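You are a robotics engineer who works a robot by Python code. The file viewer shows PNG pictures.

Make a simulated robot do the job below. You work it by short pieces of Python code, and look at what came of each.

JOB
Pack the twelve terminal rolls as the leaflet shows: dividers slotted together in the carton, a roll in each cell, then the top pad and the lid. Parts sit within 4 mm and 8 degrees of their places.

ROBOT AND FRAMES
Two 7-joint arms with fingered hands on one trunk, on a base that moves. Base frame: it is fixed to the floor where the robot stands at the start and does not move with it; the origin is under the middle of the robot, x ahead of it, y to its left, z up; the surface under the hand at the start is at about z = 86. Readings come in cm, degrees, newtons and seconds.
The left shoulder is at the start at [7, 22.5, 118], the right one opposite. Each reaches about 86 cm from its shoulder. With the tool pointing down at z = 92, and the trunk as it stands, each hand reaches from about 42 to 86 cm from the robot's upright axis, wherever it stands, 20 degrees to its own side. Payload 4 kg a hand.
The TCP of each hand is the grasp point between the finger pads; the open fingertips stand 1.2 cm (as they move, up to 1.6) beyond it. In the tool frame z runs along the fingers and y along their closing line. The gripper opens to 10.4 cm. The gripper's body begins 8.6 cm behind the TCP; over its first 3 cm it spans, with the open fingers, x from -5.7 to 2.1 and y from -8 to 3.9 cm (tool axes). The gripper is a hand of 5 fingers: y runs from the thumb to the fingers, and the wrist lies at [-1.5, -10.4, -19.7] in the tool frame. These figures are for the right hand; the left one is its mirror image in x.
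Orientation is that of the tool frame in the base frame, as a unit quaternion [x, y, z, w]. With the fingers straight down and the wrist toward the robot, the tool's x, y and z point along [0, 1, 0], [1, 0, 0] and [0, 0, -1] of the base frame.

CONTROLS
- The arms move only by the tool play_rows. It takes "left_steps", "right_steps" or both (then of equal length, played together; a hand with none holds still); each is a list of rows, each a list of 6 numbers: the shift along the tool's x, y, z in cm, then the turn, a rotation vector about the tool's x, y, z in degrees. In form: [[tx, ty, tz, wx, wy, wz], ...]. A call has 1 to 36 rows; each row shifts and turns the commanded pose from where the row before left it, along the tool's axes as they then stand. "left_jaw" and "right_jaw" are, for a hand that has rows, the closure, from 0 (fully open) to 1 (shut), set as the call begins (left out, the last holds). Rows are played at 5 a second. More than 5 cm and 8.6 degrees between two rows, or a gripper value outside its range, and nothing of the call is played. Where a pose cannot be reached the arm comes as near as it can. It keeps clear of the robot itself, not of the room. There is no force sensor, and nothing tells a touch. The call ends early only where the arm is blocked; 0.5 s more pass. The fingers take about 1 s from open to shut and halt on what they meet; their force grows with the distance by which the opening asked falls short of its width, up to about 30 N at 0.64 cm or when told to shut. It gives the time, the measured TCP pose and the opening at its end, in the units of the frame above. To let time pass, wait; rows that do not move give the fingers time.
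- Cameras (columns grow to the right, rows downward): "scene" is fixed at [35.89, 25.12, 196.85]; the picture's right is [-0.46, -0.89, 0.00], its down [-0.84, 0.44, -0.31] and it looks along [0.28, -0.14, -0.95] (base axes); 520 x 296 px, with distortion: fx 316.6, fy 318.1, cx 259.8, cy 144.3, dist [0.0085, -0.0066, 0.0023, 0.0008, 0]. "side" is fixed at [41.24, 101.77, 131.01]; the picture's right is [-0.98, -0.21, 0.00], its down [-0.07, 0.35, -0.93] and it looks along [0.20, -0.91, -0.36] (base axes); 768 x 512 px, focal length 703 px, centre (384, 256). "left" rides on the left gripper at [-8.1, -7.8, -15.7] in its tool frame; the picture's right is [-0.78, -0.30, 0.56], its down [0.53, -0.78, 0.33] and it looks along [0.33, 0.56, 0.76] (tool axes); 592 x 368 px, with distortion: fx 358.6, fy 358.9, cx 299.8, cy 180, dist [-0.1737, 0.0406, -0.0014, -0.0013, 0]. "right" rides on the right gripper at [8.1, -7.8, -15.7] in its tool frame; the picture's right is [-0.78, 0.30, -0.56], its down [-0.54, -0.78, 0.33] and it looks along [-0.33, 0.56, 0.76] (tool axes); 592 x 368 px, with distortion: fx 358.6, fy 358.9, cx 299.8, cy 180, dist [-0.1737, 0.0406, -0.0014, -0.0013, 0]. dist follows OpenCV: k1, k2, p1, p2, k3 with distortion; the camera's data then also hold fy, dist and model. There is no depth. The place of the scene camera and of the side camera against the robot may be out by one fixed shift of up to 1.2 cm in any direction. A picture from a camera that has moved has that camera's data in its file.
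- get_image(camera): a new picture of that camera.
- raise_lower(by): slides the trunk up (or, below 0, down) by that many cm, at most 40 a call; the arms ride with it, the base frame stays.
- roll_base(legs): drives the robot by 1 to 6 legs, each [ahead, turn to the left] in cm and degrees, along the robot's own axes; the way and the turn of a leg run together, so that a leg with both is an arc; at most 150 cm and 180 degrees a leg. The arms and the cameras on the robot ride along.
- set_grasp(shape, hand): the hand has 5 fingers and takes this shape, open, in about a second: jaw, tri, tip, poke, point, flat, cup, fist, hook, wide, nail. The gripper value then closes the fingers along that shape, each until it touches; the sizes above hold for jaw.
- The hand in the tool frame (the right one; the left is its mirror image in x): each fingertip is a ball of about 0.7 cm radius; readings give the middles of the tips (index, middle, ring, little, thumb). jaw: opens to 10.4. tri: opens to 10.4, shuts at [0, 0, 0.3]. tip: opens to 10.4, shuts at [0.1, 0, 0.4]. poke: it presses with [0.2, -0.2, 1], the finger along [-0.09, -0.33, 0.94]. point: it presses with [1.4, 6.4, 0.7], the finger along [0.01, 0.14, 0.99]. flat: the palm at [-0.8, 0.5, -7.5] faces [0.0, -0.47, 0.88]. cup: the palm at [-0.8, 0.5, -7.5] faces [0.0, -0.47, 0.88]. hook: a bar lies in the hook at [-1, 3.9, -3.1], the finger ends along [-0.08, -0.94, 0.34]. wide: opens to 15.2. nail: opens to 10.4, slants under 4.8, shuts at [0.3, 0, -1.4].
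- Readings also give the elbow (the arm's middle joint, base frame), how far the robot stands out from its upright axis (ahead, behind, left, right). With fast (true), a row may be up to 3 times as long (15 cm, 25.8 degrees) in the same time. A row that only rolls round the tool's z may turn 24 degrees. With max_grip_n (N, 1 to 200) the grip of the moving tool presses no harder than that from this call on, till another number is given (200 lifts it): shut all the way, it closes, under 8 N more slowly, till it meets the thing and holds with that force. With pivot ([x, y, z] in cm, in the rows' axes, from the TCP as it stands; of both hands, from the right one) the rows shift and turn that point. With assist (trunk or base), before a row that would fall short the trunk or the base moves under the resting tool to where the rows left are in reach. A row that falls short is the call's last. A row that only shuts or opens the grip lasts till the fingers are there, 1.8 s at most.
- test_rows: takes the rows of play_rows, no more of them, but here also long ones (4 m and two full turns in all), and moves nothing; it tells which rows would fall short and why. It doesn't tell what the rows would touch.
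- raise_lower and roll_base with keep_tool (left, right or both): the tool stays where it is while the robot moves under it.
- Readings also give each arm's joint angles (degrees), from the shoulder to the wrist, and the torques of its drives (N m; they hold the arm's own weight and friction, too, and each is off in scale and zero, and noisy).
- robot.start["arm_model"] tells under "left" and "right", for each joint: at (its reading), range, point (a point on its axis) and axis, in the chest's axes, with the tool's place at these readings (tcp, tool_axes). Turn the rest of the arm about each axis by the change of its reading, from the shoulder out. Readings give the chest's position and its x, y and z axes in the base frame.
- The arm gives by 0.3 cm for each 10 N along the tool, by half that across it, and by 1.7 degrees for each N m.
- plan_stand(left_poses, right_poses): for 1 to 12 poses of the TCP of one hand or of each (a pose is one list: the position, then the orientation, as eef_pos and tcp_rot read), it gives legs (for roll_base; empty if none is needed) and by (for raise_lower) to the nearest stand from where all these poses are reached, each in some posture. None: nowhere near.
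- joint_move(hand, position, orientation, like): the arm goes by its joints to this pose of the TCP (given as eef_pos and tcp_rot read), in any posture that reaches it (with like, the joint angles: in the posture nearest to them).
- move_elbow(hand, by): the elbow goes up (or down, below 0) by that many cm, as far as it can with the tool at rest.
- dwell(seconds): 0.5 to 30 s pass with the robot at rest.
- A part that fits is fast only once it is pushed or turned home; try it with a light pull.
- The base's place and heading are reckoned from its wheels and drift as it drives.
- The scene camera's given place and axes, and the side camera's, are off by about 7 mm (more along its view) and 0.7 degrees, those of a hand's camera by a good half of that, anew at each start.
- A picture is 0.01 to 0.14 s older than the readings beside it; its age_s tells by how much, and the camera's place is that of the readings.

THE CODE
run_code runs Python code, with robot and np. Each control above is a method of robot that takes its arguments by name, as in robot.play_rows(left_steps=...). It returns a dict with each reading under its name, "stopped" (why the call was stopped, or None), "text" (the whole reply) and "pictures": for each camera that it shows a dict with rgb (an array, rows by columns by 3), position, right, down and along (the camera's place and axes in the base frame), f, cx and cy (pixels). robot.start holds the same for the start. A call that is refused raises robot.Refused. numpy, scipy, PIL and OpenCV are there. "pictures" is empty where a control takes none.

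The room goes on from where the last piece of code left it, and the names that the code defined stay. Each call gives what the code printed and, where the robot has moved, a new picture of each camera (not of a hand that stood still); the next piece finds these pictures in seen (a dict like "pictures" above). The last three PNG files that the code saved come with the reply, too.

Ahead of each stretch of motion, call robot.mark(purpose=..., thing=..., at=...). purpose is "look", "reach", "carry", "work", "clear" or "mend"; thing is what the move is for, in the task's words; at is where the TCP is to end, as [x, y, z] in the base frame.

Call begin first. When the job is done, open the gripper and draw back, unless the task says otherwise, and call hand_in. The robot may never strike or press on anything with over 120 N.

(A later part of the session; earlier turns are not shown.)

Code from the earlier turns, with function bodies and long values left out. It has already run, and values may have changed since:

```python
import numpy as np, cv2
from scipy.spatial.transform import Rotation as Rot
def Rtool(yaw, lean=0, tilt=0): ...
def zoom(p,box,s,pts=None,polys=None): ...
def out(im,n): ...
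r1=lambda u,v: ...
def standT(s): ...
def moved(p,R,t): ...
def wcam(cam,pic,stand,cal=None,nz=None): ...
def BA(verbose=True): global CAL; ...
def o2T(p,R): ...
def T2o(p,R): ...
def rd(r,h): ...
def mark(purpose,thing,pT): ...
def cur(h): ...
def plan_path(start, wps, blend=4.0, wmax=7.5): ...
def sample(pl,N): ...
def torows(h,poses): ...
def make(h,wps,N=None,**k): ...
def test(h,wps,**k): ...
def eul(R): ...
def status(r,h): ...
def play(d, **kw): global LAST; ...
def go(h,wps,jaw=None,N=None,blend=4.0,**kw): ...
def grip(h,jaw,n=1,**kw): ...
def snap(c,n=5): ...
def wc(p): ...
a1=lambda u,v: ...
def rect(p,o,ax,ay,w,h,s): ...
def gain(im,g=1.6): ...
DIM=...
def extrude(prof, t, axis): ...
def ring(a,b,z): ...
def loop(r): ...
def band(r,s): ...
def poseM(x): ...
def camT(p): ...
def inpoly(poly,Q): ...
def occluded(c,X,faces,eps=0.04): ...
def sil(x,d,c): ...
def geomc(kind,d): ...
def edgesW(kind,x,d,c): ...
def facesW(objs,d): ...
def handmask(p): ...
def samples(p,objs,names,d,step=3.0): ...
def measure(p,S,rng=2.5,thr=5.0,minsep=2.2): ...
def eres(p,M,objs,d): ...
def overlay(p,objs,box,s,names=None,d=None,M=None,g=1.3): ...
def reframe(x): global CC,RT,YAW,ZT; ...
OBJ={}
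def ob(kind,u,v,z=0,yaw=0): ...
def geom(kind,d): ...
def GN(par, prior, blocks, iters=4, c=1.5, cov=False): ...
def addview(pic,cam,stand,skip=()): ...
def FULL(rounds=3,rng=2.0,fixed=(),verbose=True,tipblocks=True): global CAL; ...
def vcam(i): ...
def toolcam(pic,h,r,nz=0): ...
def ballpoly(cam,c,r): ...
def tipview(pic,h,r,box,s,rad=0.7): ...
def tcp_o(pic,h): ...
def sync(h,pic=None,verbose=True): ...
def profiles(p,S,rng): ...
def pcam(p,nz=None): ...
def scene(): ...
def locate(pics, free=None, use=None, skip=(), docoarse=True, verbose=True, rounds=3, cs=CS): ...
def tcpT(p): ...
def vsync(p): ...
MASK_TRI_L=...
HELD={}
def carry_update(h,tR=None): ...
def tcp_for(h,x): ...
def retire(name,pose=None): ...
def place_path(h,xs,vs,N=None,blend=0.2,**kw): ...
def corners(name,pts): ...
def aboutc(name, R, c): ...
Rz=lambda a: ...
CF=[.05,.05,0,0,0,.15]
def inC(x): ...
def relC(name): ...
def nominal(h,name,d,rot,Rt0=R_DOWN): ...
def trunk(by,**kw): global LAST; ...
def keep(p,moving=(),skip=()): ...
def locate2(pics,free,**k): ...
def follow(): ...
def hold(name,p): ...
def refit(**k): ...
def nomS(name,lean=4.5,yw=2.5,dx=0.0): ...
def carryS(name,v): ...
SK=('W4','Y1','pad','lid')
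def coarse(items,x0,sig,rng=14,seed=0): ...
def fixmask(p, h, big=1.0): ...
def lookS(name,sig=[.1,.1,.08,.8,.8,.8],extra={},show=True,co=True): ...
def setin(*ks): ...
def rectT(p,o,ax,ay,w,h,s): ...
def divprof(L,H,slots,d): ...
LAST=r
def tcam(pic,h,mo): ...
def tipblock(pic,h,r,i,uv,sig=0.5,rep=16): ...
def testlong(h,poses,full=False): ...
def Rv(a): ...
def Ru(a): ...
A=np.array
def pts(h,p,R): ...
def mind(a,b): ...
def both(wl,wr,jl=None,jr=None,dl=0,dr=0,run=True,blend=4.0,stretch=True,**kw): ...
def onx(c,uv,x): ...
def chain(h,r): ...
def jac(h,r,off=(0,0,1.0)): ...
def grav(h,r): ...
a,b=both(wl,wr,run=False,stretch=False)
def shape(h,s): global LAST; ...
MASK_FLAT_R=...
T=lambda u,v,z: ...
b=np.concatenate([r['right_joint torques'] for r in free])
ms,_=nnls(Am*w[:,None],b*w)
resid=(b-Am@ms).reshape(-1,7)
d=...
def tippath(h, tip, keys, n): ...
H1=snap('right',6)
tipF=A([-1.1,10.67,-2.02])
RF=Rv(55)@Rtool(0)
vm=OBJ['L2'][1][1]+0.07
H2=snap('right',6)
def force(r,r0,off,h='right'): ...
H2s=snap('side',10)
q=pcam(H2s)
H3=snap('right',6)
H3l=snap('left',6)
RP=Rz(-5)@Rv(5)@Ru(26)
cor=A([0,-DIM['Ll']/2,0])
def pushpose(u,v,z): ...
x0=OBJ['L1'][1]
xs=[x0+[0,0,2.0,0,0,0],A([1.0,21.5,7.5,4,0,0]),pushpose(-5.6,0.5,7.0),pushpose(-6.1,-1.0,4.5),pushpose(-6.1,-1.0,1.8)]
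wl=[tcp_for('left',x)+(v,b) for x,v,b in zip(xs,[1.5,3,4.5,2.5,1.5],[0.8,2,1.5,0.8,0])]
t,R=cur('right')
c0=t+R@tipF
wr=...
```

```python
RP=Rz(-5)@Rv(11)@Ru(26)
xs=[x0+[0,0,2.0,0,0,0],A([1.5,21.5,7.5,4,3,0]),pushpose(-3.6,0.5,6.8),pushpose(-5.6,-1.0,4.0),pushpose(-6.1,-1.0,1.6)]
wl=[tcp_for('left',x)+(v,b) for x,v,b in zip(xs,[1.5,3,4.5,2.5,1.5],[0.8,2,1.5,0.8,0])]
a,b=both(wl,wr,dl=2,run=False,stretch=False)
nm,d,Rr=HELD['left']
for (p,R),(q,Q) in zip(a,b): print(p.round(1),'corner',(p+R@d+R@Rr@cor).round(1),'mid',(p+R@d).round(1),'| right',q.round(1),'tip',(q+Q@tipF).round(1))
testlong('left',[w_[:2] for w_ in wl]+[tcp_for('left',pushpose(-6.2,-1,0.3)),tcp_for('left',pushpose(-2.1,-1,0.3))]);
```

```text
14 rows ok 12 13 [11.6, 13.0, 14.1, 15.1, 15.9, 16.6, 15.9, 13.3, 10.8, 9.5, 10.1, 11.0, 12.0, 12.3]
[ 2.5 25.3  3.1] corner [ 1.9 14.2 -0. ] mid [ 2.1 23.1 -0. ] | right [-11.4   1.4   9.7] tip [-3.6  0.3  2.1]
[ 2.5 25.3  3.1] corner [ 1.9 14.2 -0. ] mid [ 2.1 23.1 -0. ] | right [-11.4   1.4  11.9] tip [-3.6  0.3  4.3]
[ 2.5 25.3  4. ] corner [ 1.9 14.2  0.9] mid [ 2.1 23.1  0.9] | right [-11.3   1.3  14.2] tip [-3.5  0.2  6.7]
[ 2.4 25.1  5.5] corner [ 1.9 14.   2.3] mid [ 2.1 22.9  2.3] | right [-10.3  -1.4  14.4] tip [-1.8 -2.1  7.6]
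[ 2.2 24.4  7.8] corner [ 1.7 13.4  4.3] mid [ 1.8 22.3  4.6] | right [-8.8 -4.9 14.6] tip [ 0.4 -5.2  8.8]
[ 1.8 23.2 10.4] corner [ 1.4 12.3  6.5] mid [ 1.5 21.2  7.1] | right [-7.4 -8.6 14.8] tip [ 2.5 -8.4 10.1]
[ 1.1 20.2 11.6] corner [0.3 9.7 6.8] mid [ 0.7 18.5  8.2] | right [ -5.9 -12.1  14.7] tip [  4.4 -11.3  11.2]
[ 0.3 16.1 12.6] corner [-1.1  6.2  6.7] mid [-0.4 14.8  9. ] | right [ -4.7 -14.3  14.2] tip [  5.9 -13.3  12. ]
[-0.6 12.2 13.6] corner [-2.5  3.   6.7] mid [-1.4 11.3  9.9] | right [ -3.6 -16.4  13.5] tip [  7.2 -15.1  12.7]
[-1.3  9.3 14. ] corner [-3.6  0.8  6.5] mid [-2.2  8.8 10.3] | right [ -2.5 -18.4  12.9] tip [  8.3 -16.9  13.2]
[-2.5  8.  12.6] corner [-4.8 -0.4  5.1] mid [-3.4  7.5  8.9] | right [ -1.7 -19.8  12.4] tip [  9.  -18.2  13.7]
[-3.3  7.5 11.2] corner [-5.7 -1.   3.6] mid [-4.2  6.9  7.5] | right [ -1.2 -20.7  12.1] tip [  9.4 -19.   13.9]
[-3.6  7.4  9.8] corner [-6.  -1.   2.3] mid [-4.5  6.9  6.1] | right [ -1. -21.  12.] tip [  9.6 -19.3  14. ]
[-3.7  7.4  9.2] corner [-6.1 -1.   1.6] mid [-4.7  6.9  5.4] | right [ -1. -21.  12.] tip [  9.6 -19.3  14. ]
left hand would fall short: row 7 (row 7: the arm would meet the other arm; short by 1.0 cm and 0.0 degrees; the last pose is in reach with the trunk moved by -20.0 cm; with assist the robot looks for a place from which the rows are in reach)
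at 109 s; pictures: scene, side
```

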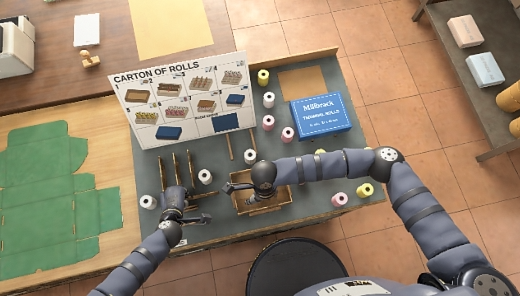

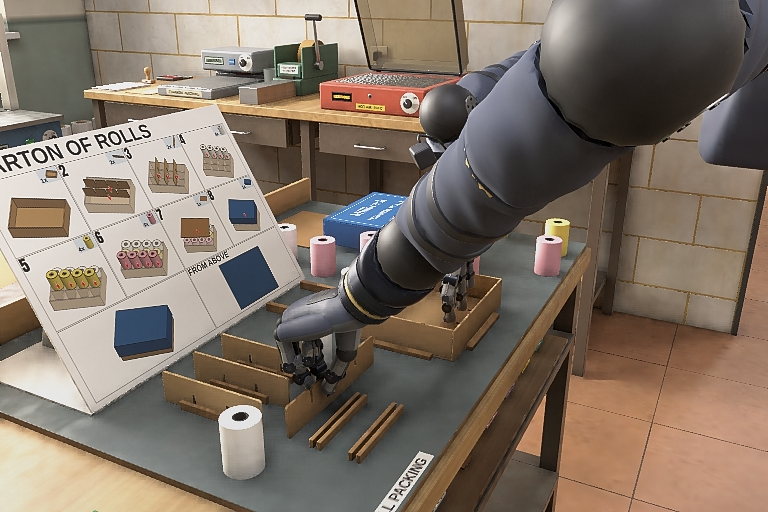

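```python
xs[-1]=pushpose(-5.95,-1.0,1.5); xs[-2]=pushpose(-5.4,-1.0,4.0)
wl=[tcp_for('left',x)+(v,b) for x,v,b in zip(xs,[1.5,3,4.0,2.2,1.2],[0.8,2,1.5,0.8,0])]
mark('mend','long divider',wl[-1][0])
both(wl,wr,dl=3,stretch=False); carry_update('left'); shape('right','nail')
def lookL(name='L1',sig=[.15,.15,.15,1.5,1.5,1.5],extra={},box=(250,40,592,368),s=3.6):
    p=snap('left',6); p['mask']=MASK_TRI_L; locate2([p],free={name:sig,'C':CF,**extra},skip=SK); hold(name,p); vsync(p); print(name,relC(name),{k:relC(k) for k in extra},LAST['left_fingertips'])
    out(overlay(pcam(p),scene(),box,s),'a.png'); return p
H4=lookL(extra={'L2':[.1,.1,0,0,0,1]}); print(corners('L1',[cor]))
```

```text
left t 112.5 at [-3.59  7.26  9.02] rot [23.06  3.31 -7.46] err [-0.01 -0.19 -0.04] [-0.09 -0.08  0.05] w 0.0 elbow [-10.  32.  36.] q [74.8, 44.1, -110.5, 135.7, 25.8, -98.6, 84.5]  
right t 112.5 at [ -0.68 -21.25  11.71] rot [ 0.    0.49 14.84] err [ 0.32 -0.25 -0.29] [-0.12  0.47 -0.16] w 9.61 elbow [-14. -56.  37.] q [76.7, 43.5, -101.9, 130.9, -147.9, 72.7, -98.1]  
right t 113.4 at [ -0.66 -21.25  11.71] rot [ 0.    0.49 14.84] err [ 0.34 -0.25 -0.29] [-0.12  0.47 -0.16] w 9.29 elbow [-14. -56.  37.] q [76.7, 43.5, -101.9, 130.9, -147.9, 72.7, -98.1]  
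[[-0.04, 6.04, 0.22], [-0.9, -0.33, -4.17], [-2.52, -0.69, -5.21], [-3.88, -0.86, -5.6], [0.92, -5.27, 0.39]]
left nz [-0.01 -0.12 -0.07 -0.03  0.01  0.05] {'C': (538, 0.11), 'L1': (244, 0.12), 'L2': (109, 0.25), 'W1': (145, 0.17), 'W3': (125, 0.17)}
  L1 [-4.45  6.81  5.28 25.21  7.41 -8.64] +- [0.02 0.02 0.04 0.33 0.16 0.17]
  C [0.09 0.05 0.   0.   0.   0.01] +- [0.02 0.01 0.   0.   0.   0.05]
  L2 [ -1.74   0.02   0.4    0.25 -90.     0.03] +- [0.02 0.01 0.   0.   0.   0.16]
in hand [-2.1  -0.54  3.22] [ 1.77  5.34 -1.61]
seen TCP [-3.6   7.38  9.03] [22.91  3.49 -7.5 ] minus cmd [-0.02 -0.07 -0.03] [-0.22  0.12  0.02]
L1 [-4.54  6.76  5.28 25.21  7.41 -8.65] {'L2': array([ -1.82,  -0.03,   0.4 ,   0.24, -90.  ,   0.03])} [[-0.91, 0.47, 0.49], [0.94, 0.48, 0.36], [2.59, -0.43, -6.56], [3.66, -0.69, -7.02], [-0.01, -0.93, 0.41]]
[[-6.   -1.17  1.6 ]]
at 114 s; pictures: scene, right, left, side, a.png
```

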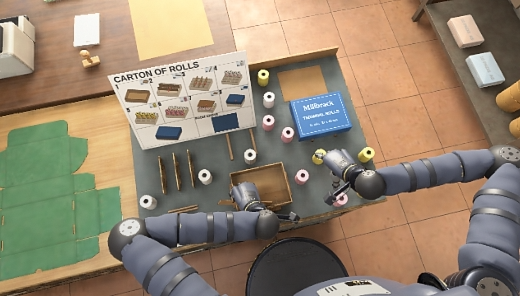

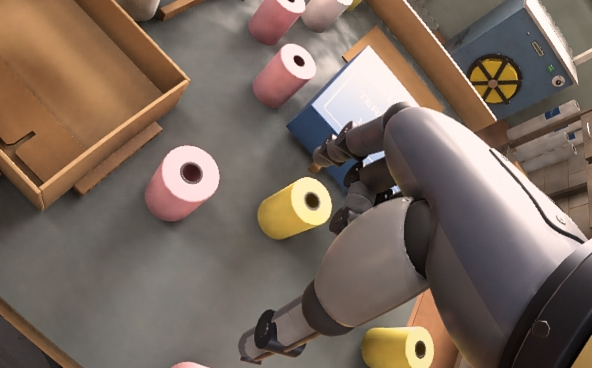

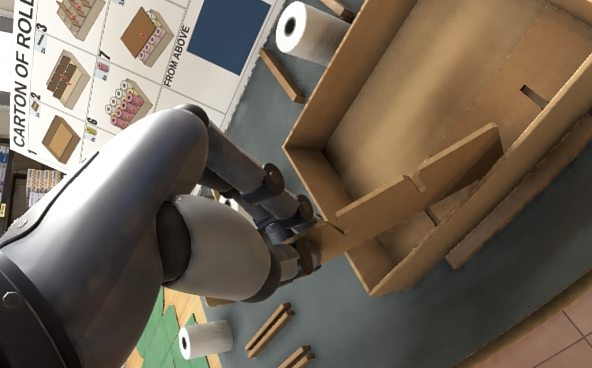

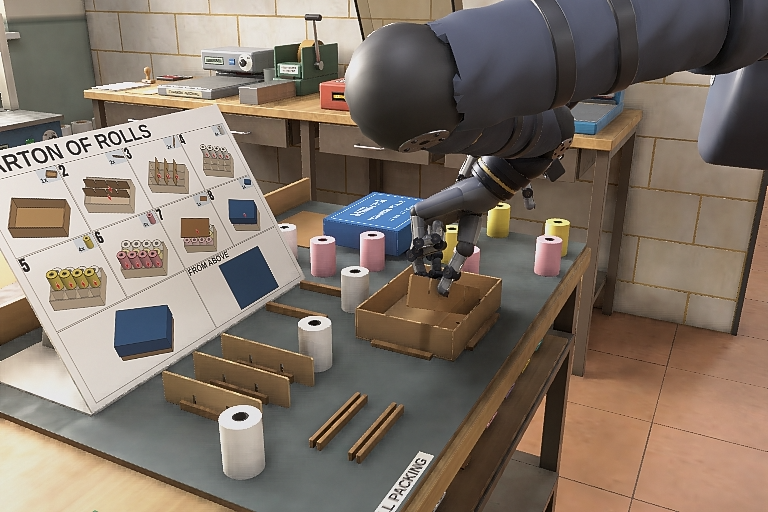

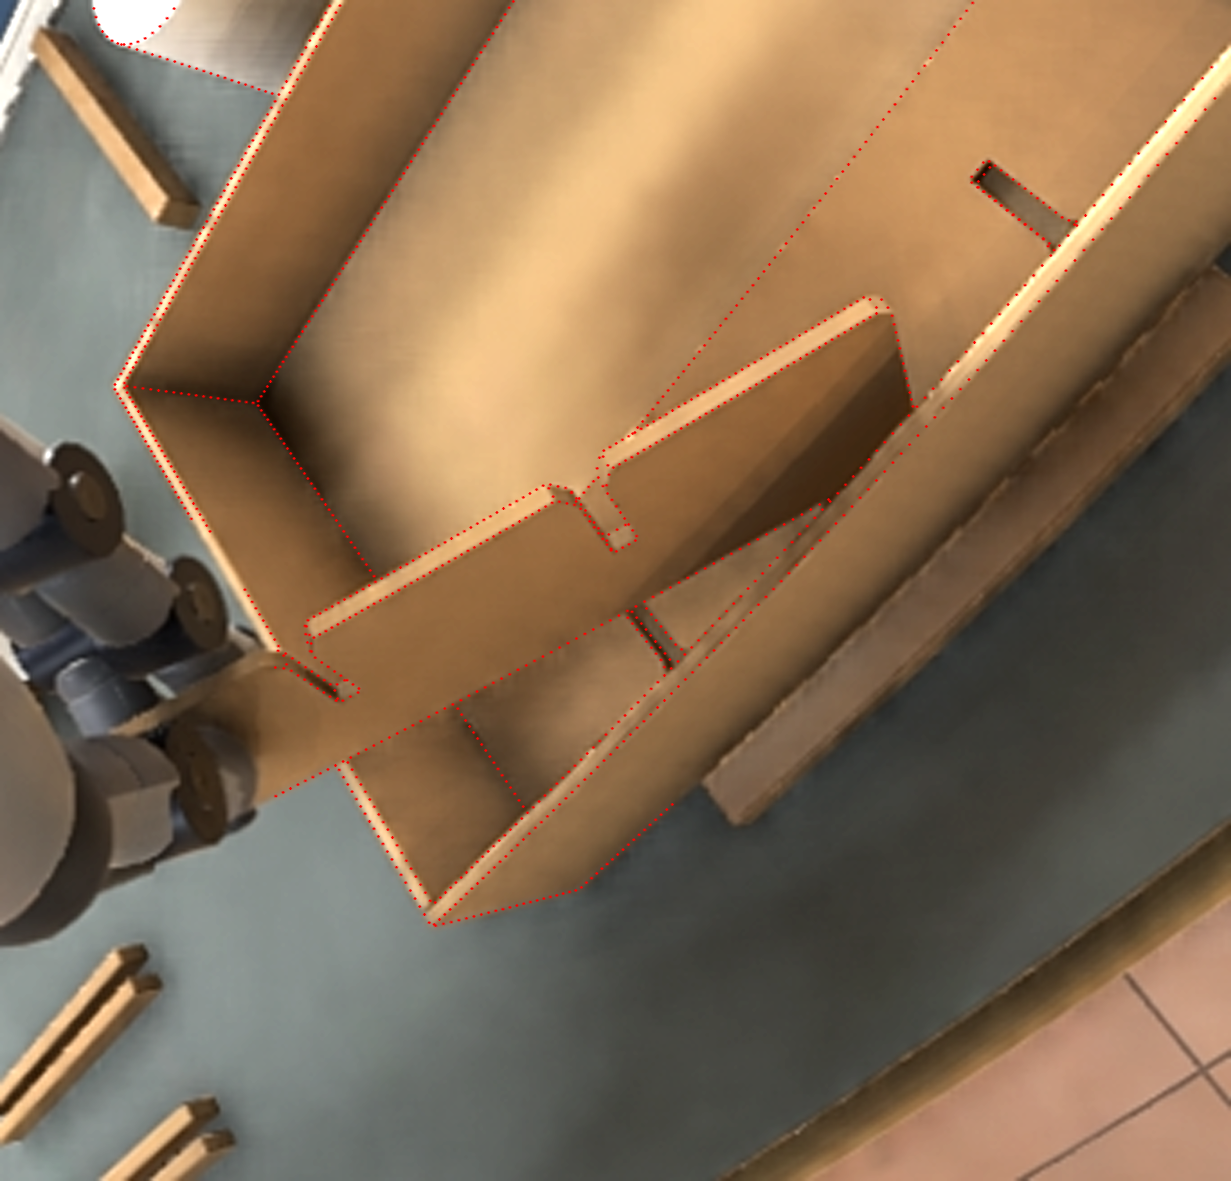

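```python
p0,R0=cur('left'); c0=corners('L1',[cor])[0]; L=lambda u,v,z:p0+A([u,v,z])-c0
mark('mend','long divider',L(-2.2,-0.25,0.27))
go('left',[(L(-6.08,-0.25,0.9),None,0.6,0.2),(L(-6.08,-0.25,0.27),None,0.3,0),(L(-5.4,-0.25,0.27),None,0.35,0),(L(-2.6,-0.25,0.27),None,0.6)],blend=0); carry_update('left')
H5=snap('left',6); H5['mask']=MASK_TRI_L; OBJ['L2'][1][0]=1.3
H5r=snap('right',6); out(gain(zoom(H5,(250,0,592,300),3.6),1.1),'b.png')
H5=lookL(extra={'L2':[.4,.1,0,0,0,1.5]}); print(corners('L1',[cor]))
```

```text
left t 116.3 at [-0.21  8.24  7.9 ] rot [23.04  3.48 -7.52] err [-0.01 -0.06  0.19] [ 0.13 -0.02 -0.03] w 0.0 elbow [-11.  32.  37.] q [75.2, 45.3, -110.3, 129.1, 25.7, -91.8, 80.7]  
left nz [-0.01 -0.08 -0.12  0.05 -0.01  0.03] {'C': (575, 0.13), 'L1': (260, 0.11), 'L2': (48, 0.37), 'S1': (5, 1.09), 'W1': (55, 0.18), 'W3': (134, 0.2)}
  L1 [-0.99  7.54  4.1  23.73  6.84 -9.4 ] +- [0.02 0.02 0.03 0.29 0.14 0.15]
  C [0.07 0.03 0.   0.   0.   0.07] +- [0.01 0.01 0.   0.   0.   0.05]
  L2 [  2.06  -0.02   0.4    0.25 -90.    -0.18] +- [0.03 0.04 0.   0.   0.   0.23]
in hand [-2.18 -0.53  3.16] [ 0.31  4.59 -2.26]
seen TCP [-0.15  8.21  7.82] [22.95  3.43 -7.51] minus cmd [ 0.06 -0.09  0.12] [ 0.03 -0.06 -0.01]
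L1 [-1.05  7.51  4.1  23.74  6.82 -9.48] {'L2': array([  1.99,  -0.06,   0.4 ,   0.19, -90.  ,  -0.24])} [[-0.91, 0.47, 0.49], [0.88, 0.5, 0.64], [2.59, -0.43, -6.56], [3.66, -0.69, -7.02], [-0.01, -0.93, 0.41]]
[[-2.62 -0.51  0.62]]
at 116 s; pictures: scene, left, side, b.png, a.png
```

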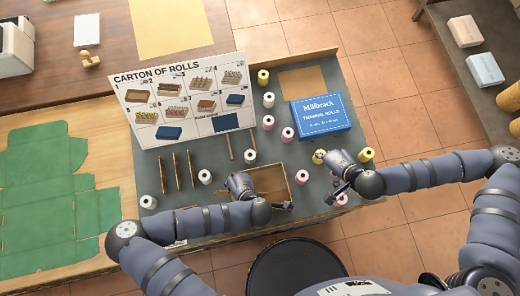

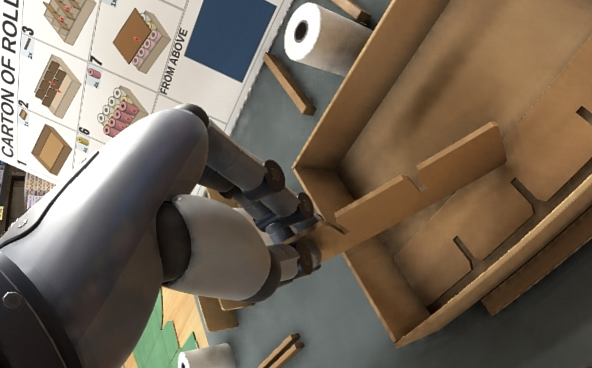

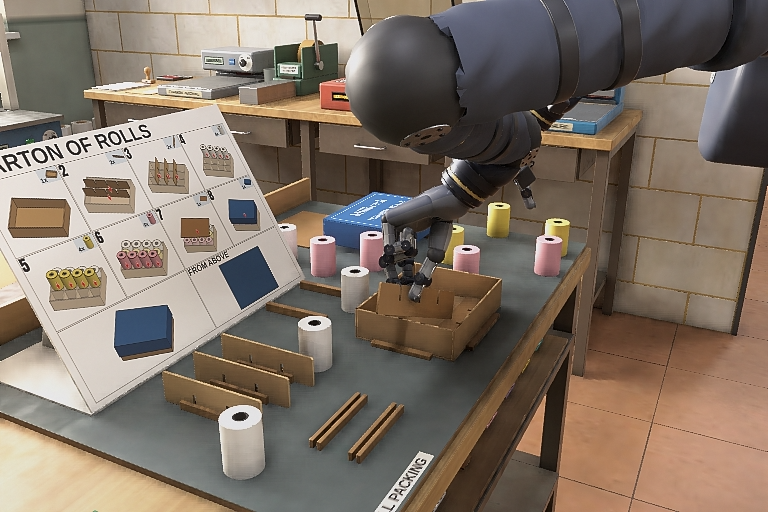

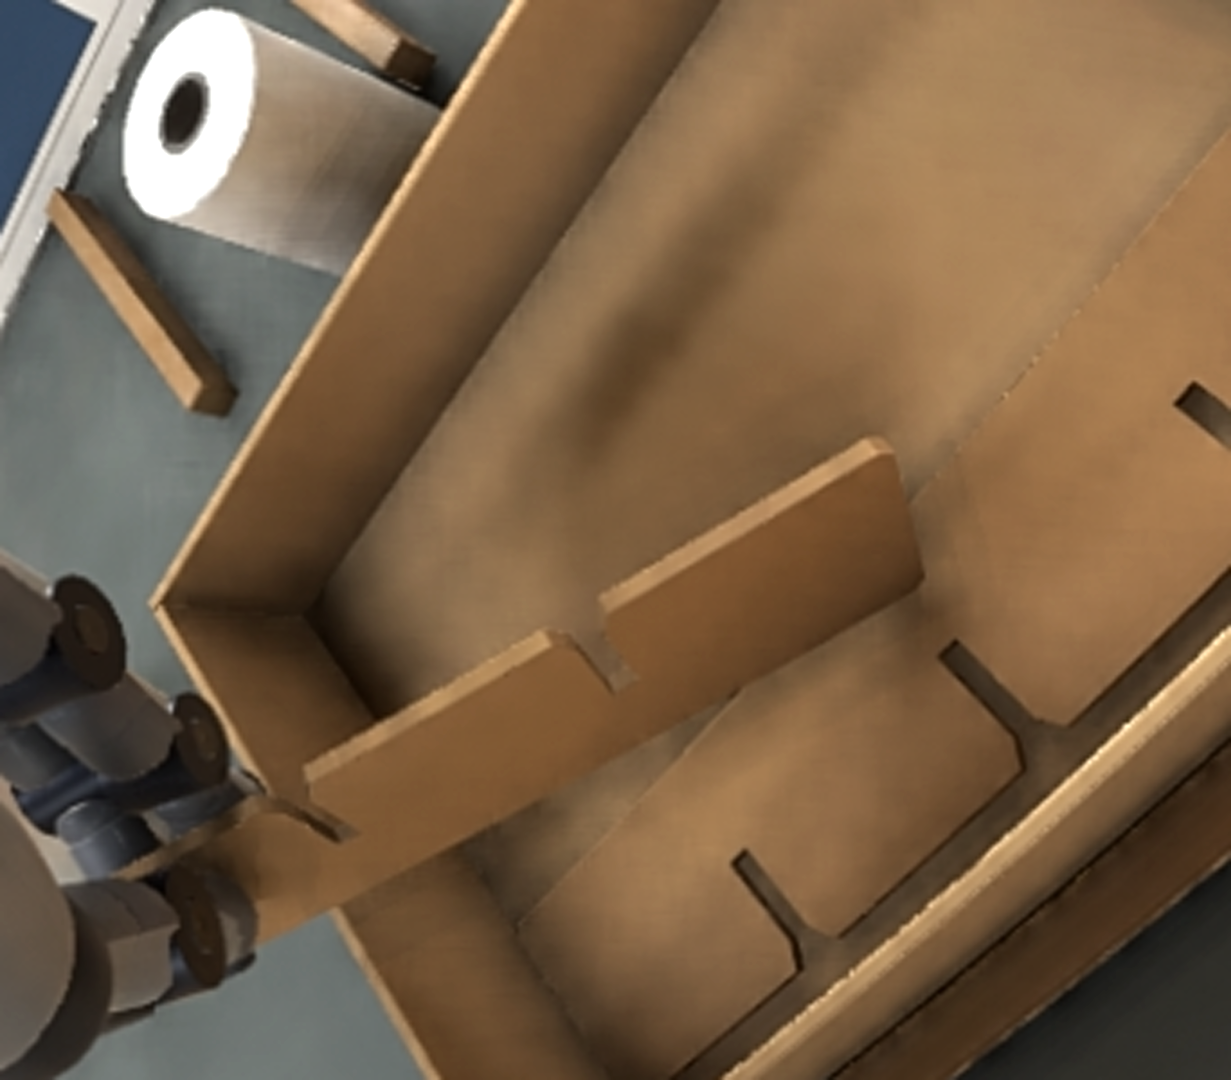

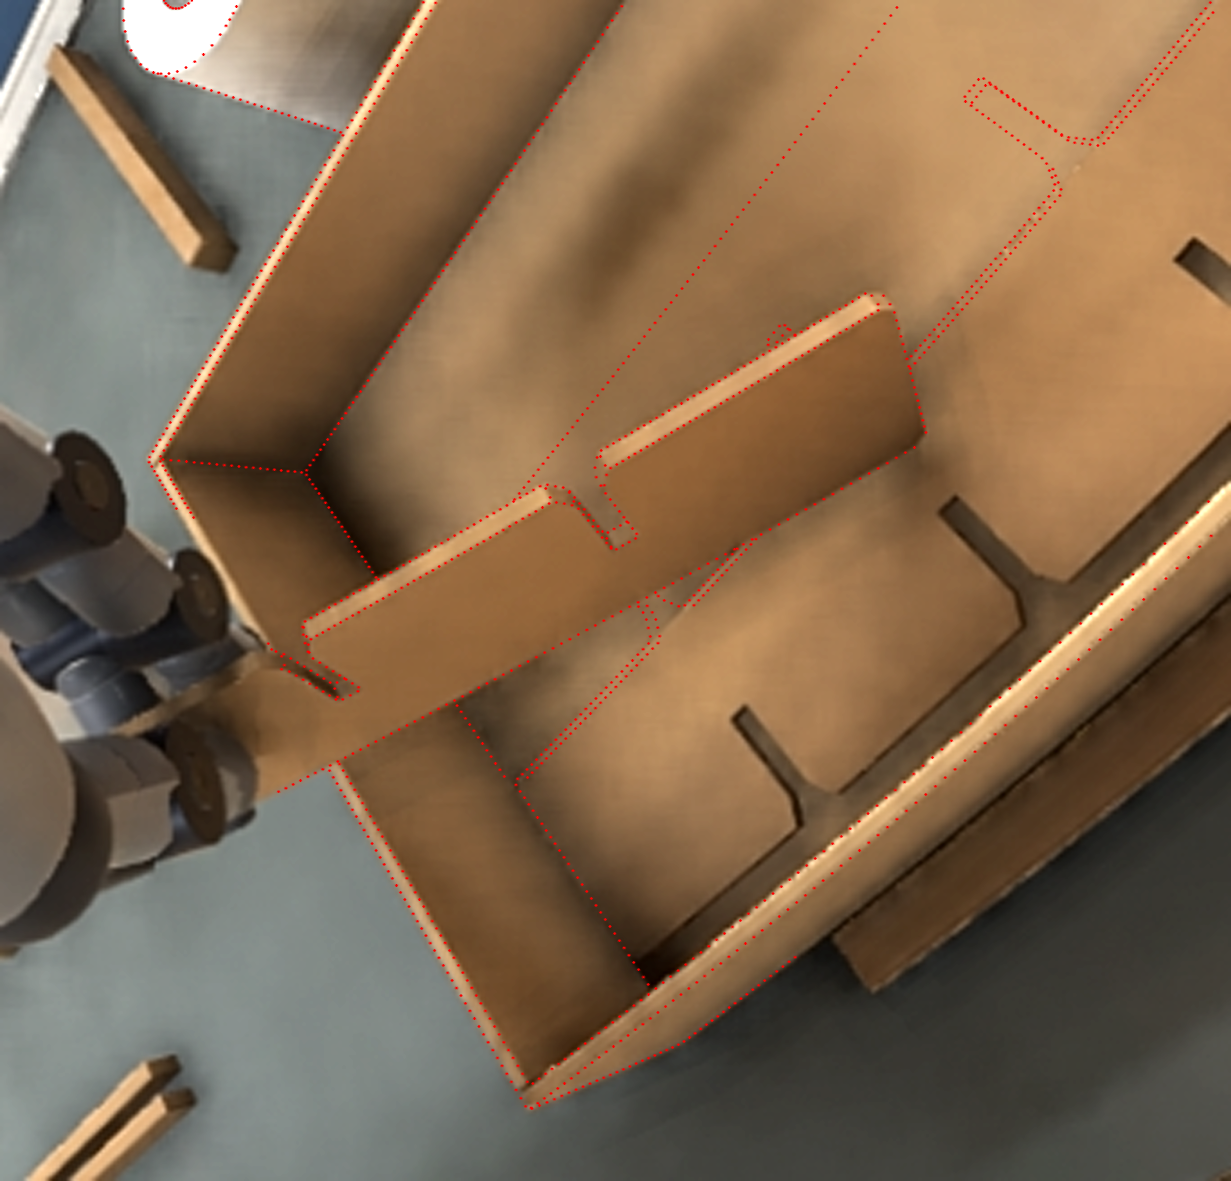

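```python
OBJ['L2']=('L',A([-1.7,0.02,0.4,0.25,-90,0])); H5.pop('nz')
locate2([H5],free={'L1':[.15,.15,.15,1.5,1.5,1.5],'C':CF,'L2':[.3,.1,0.05,0,0,1.5]},skip=SK); hold('L1',H5); vsync(H5); print(relC('L2'),corners('L1',[cor]),poseM(OBJ['L1'][1])[0])
q=pcam(H5); out(overlay(q,scene(),(430,100,590,290),7),'a.png')
R1,t1=poseM(OBJ['L1'][1]); out(gain(rectT(q,t1+R1@[-0.147,-6,4.2],-R1[:,1],-R1[:,2],3.6,4.8,180),1.3),'b.png')
```

```text
left nz [-0.01 -0.1  -0.12  0.02 -0.01  0.04] {'C': (564, 0.13), 'L1': (264, 0.11), 'L2': (199, 0.22), 'S1': (5, 1.05), 'W1': (55, 0.18), 'W3': (134, 0.2)}
  L1 [-0.99  7.54  4.11 23.75  6.86 -9.39] +- [0.02 0.02 0.03 0.29 0.14 0.15]
  C [0.07 0.03 0.   0.   0.   0.09] +- [0.01 0.01 0.   0.   0.   0.05]
  L2 [ -1.73  -0.01   0.32   0.25 -90.    -0.48] +- [0.02 0.01 0.02 0.   0.   0.09]
in hand [-2.18 -0.53  3.16] [ 0.31  4.59 -2.26]
seen TCP [-0.14  8.21  7.83] [22.96  3.45 -7.5 ] minus cmd [ 0. -0.  0.] [0.01 0.01 0.01]
[ -1.8   -0.04   0.32   0.18 -90.    -0.55] [[-2.62 -0.51  0.62]] [[ 0.98  0.18  0.08]
 [-0.13  0.9  -0.41]
 [-0.15  0.39  0.91]]
at 116 s; pictures: a.png, b.png
```

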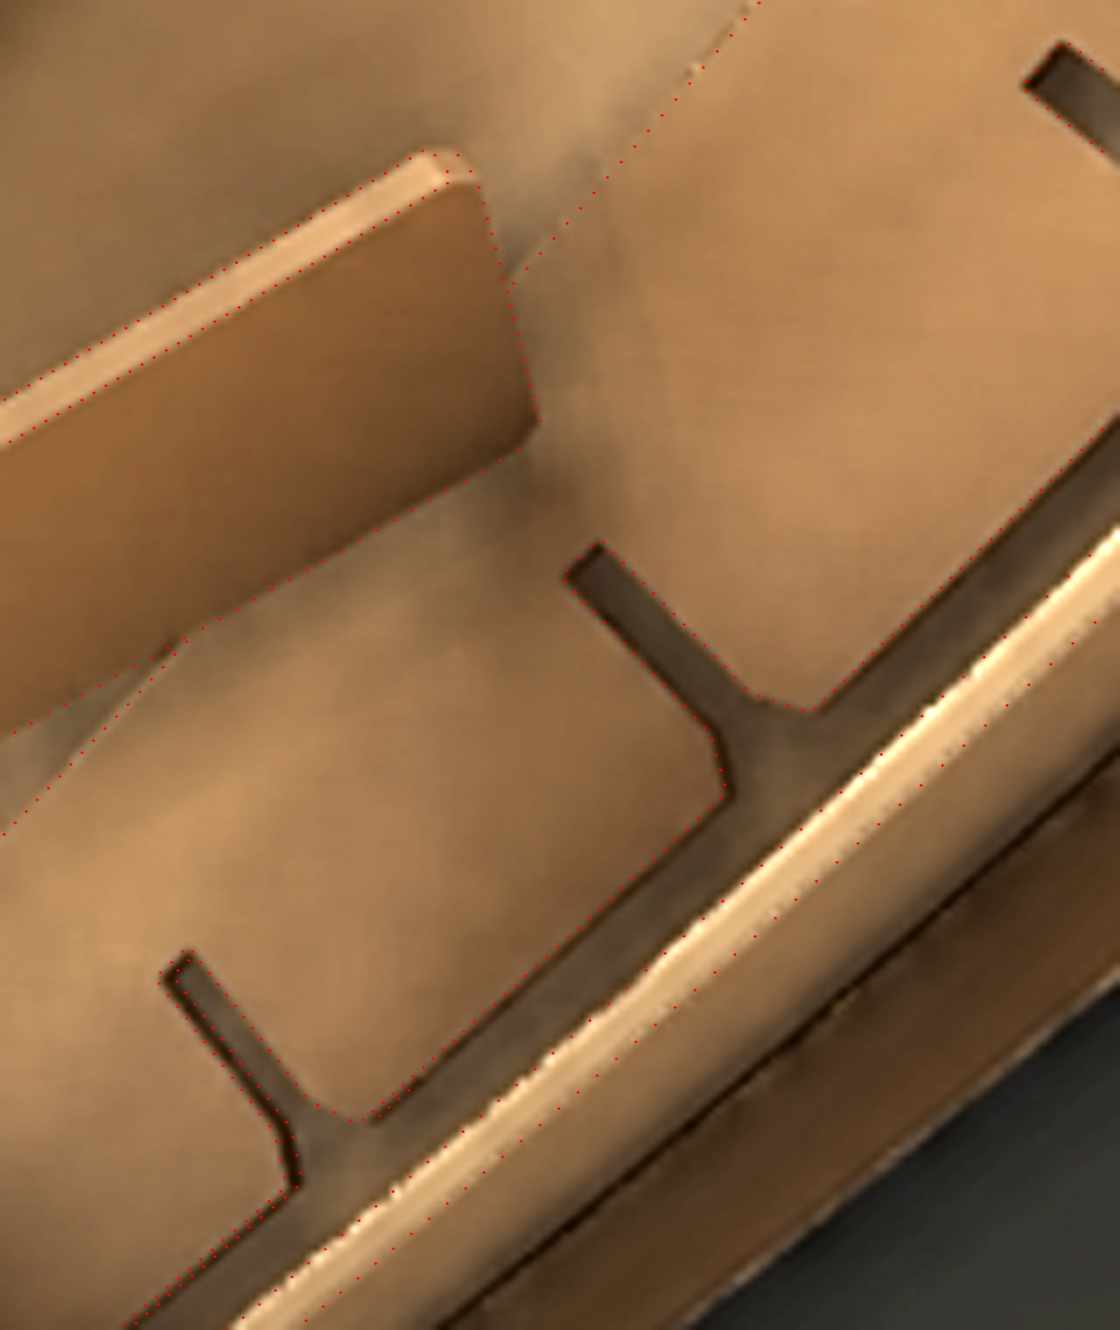

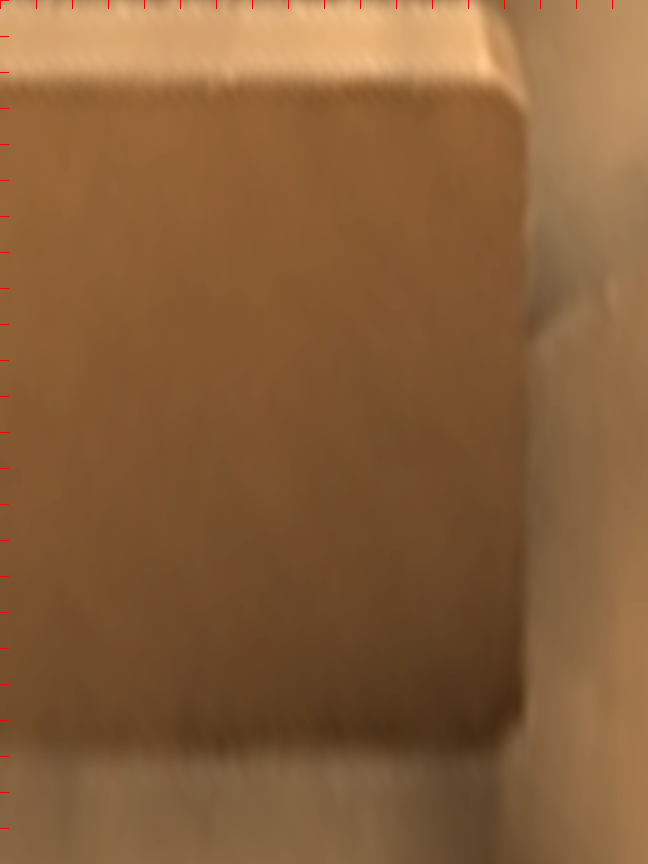

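```python
OBJ['L2'][1][2]=0.38
RP=Rz(-6)@Rv(3)@Ru(24.5)
mark('mend','long divider',tcp_for('left',pushpose(-2.2,-1.1,0.1))[0])
xs=[pushpose(-3.2,-0.7,1.1),pushpose(-5.9,-1.1,1.1),pushpose(-6.05,-1.1,0.6),pushpose(-6.05,-1.1,0.12)]
place_path('left',xs,[1.0,1.5,0.6,0.3],blend=0.3)
H6=lookL(extra={'L2':[.2,.1,0.03,0,0,1.5]}); print(corners('L1',[cor]))
H6r=snap('right',6); out(gain(zoom(H6r,(0,40,200,230),6),1.2),'b.png')
```

```text
left t 118.1 at [-4.53  7.52  7.5 ] rot [23.86 -2.12 -5.75] err [ 0.02 -0.09 -0.11] [-0.33  0.03  0.07] w 0.0 elbow [-10.  31.  34.] q [70.9, 42.4, -114.5, 136.4, 15.8, -103.5, 90.5]  
left nz [-0.02 -0.15  0.01  0.06  0.08  0.1 ] {'C': (434, 0.12), 'L1': (211, 0.09), 'L2': (97, 0.09), 'W1': (145, 0.2), 'W3': (105, 0.19)}
  L1 [-4.98  6.88  3.71 23.88  1.57 -6.33] +- [0.03 0.04 0.04 0.47 0.21 0.29]
  C [0.07 0.03 0.   0.   0.   0.02] +- [0.02 0.02 0.   0.   0.   0.05]
  L2 [ -1.73  -0.01   0.37   0.25 -90.    -0.23] +- [0.03 0.02 0.03 0.   0.   0.11]
in hand [-2.19 -0.5   3.16] [-0.12  4.5  -2.03]
seen TCP [-4.55  7.56  7.51] [23.88 -2.12 -5.79] minus cmd [ 0.01 -0.05 -0.1 ] [-0.3   0.03  0.03]
L1 [-5.05  6.86  3.71 23.88  1.56 -6.35] {'L2': array([ -1.8 ,  -0.03,   0.37,   0.23, -90.  ,  -0.25])} [[-0.91, 0.47, 0.49], [0.88, 0.5, 0.64], [2.59, -0.43, -6.56], [3.66, -0.69, -7.02], [-0.01, -0.93, 0.41]]
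[[-5.98 -1.22  0.12]]
at 118 s; pictures: scene, left, side, a.png, b.png
```

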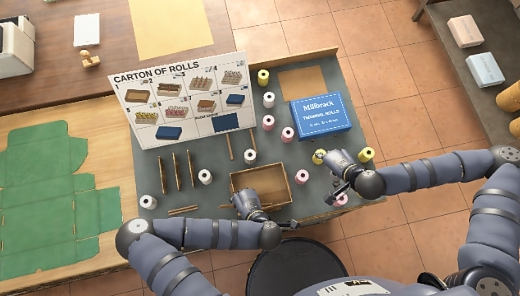

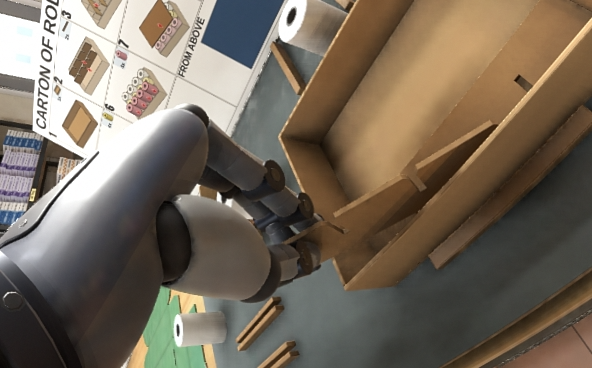

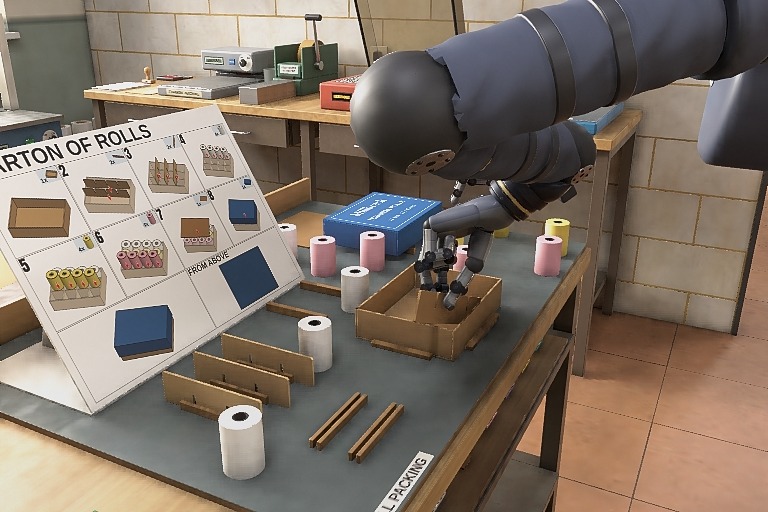

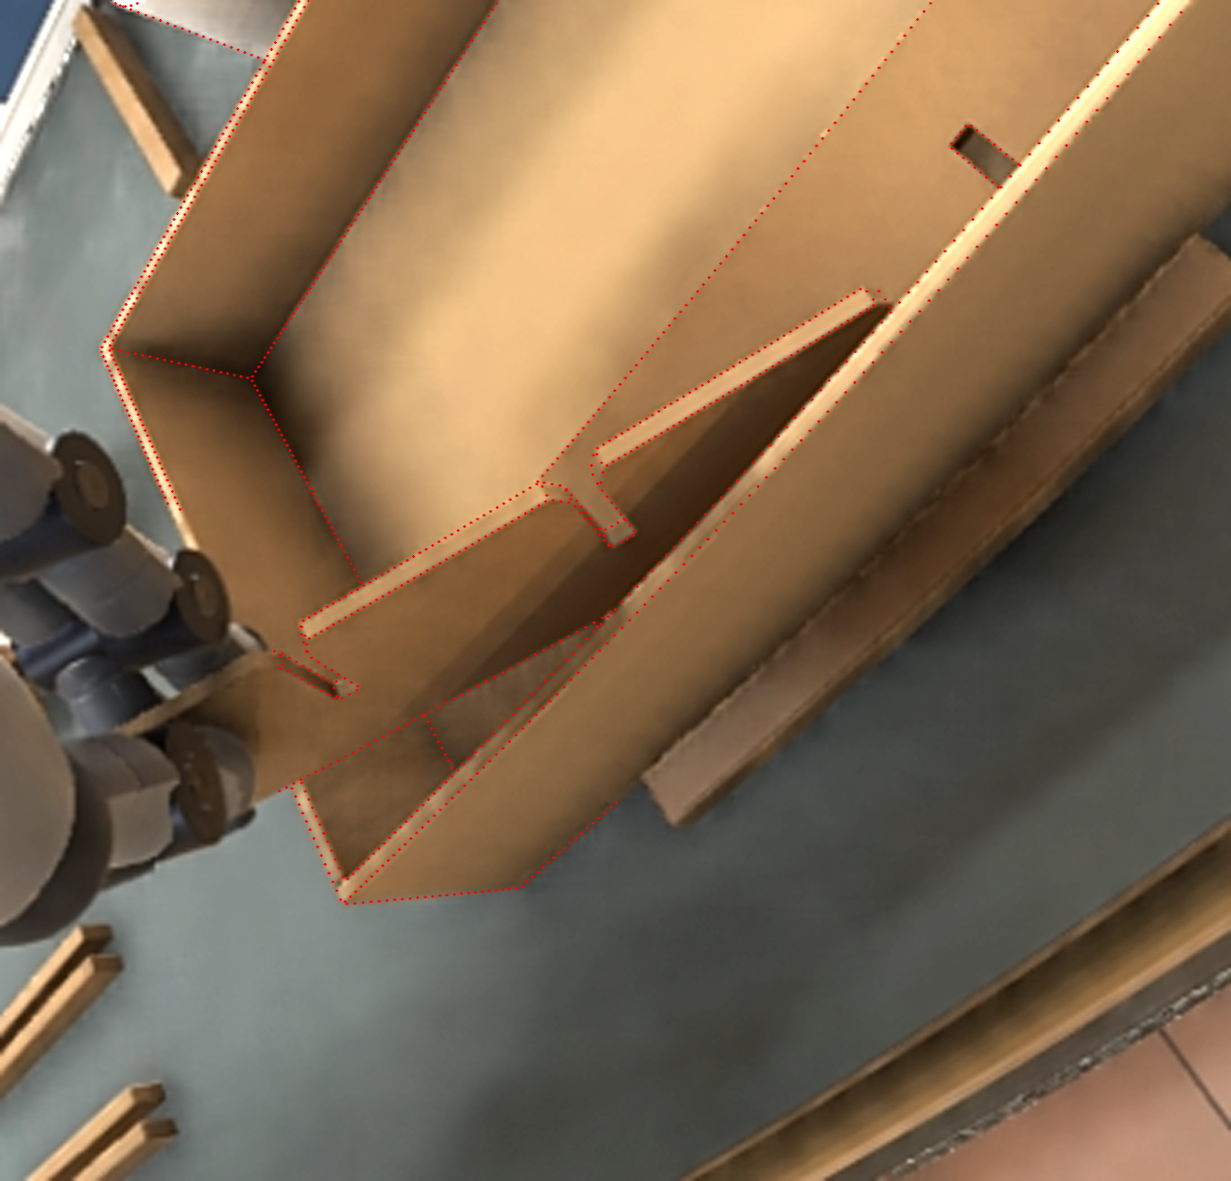

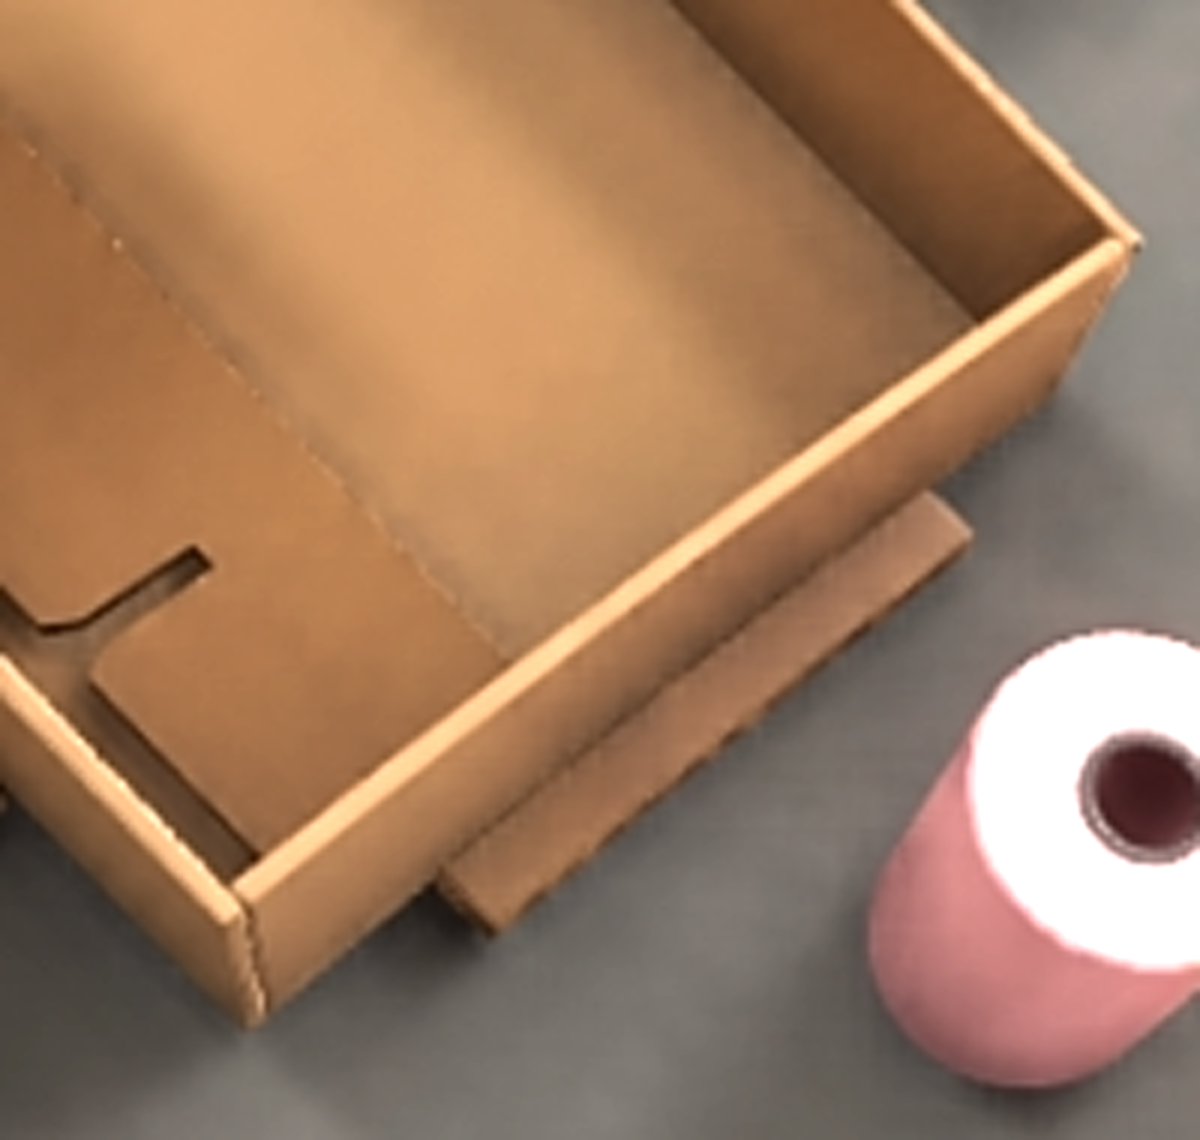

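```python
p0,R0=cur('left')
go('left',[(p0+[1.4,0.1,-0.03],None,0.4)],blend=0); carry_update('left'); OBJ['L2'][1][0]+=0.6
H7=lookL(extra={'L2':[.45,.1,0.0,0,0,1.5]}); print(corners('L1',[cor]))
```

```text
left t 119.3 at [-3.13  7.71  7.46] rot [24.01 -2.09 -5.75] err [ 0.01  0.05 -0.02] [0.13 0.02 0.04] w 0.0 elbow [-11.  31.  35.] q [71.6, 43.0, -113.5, 134.6, 16.7, -101.3, 88.9]  
left nz [ 0.04 -0.12 -0.02 -0.08  0.14 -0.07] {'C': (491, 0.12), 'L1': (251, 0.1), 'L2': (244, 0.13), 'S1': (1, 0.84), 'W1': (149, 0.19), 'W3': (115, 0.29)}
  L1 [-3.65  6.88  3.81 22.74  2.96 -5.25] +- [0.02 0.02 0.03 0.27 0.14 0.17]
  C [0.09 0.02 0.   0.   0.   0.03] +- [0.02 0.02 0.   0.   0.   0.05]
  L2 [ -0.6    0.07   0.37   0.25 -90.     1.95] +- [0.02 0.01 0.   0.   0.   0.06]
in hand [-2.29 -0.55  2.99] [-1.34  6.03 -1.31]
seen TCP [-3.16  7.71  7.49] [23.93 -2.15 -5.72] minus cmd [-0.01  0.05  0.01] [ 0.04 -0.03  0.07]
L1 [-3.73  6.86  3.81 22.74  2.95 -5.28] {'L2': array([ -0.69,   0.05,   0.37,   0.23, -90.  ,   1.93])} [[-0.87, 0.45, 0.41], [0.88, 0.5, 0.64], [2.59, -0.43, -6.56], [3.66, -0.69, -7.02], [-0.03, -0.96, 0.33]]
[[-4.54 -1.32  0.39]]
at 119 s; pictures: scene, left, side, a.png
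```

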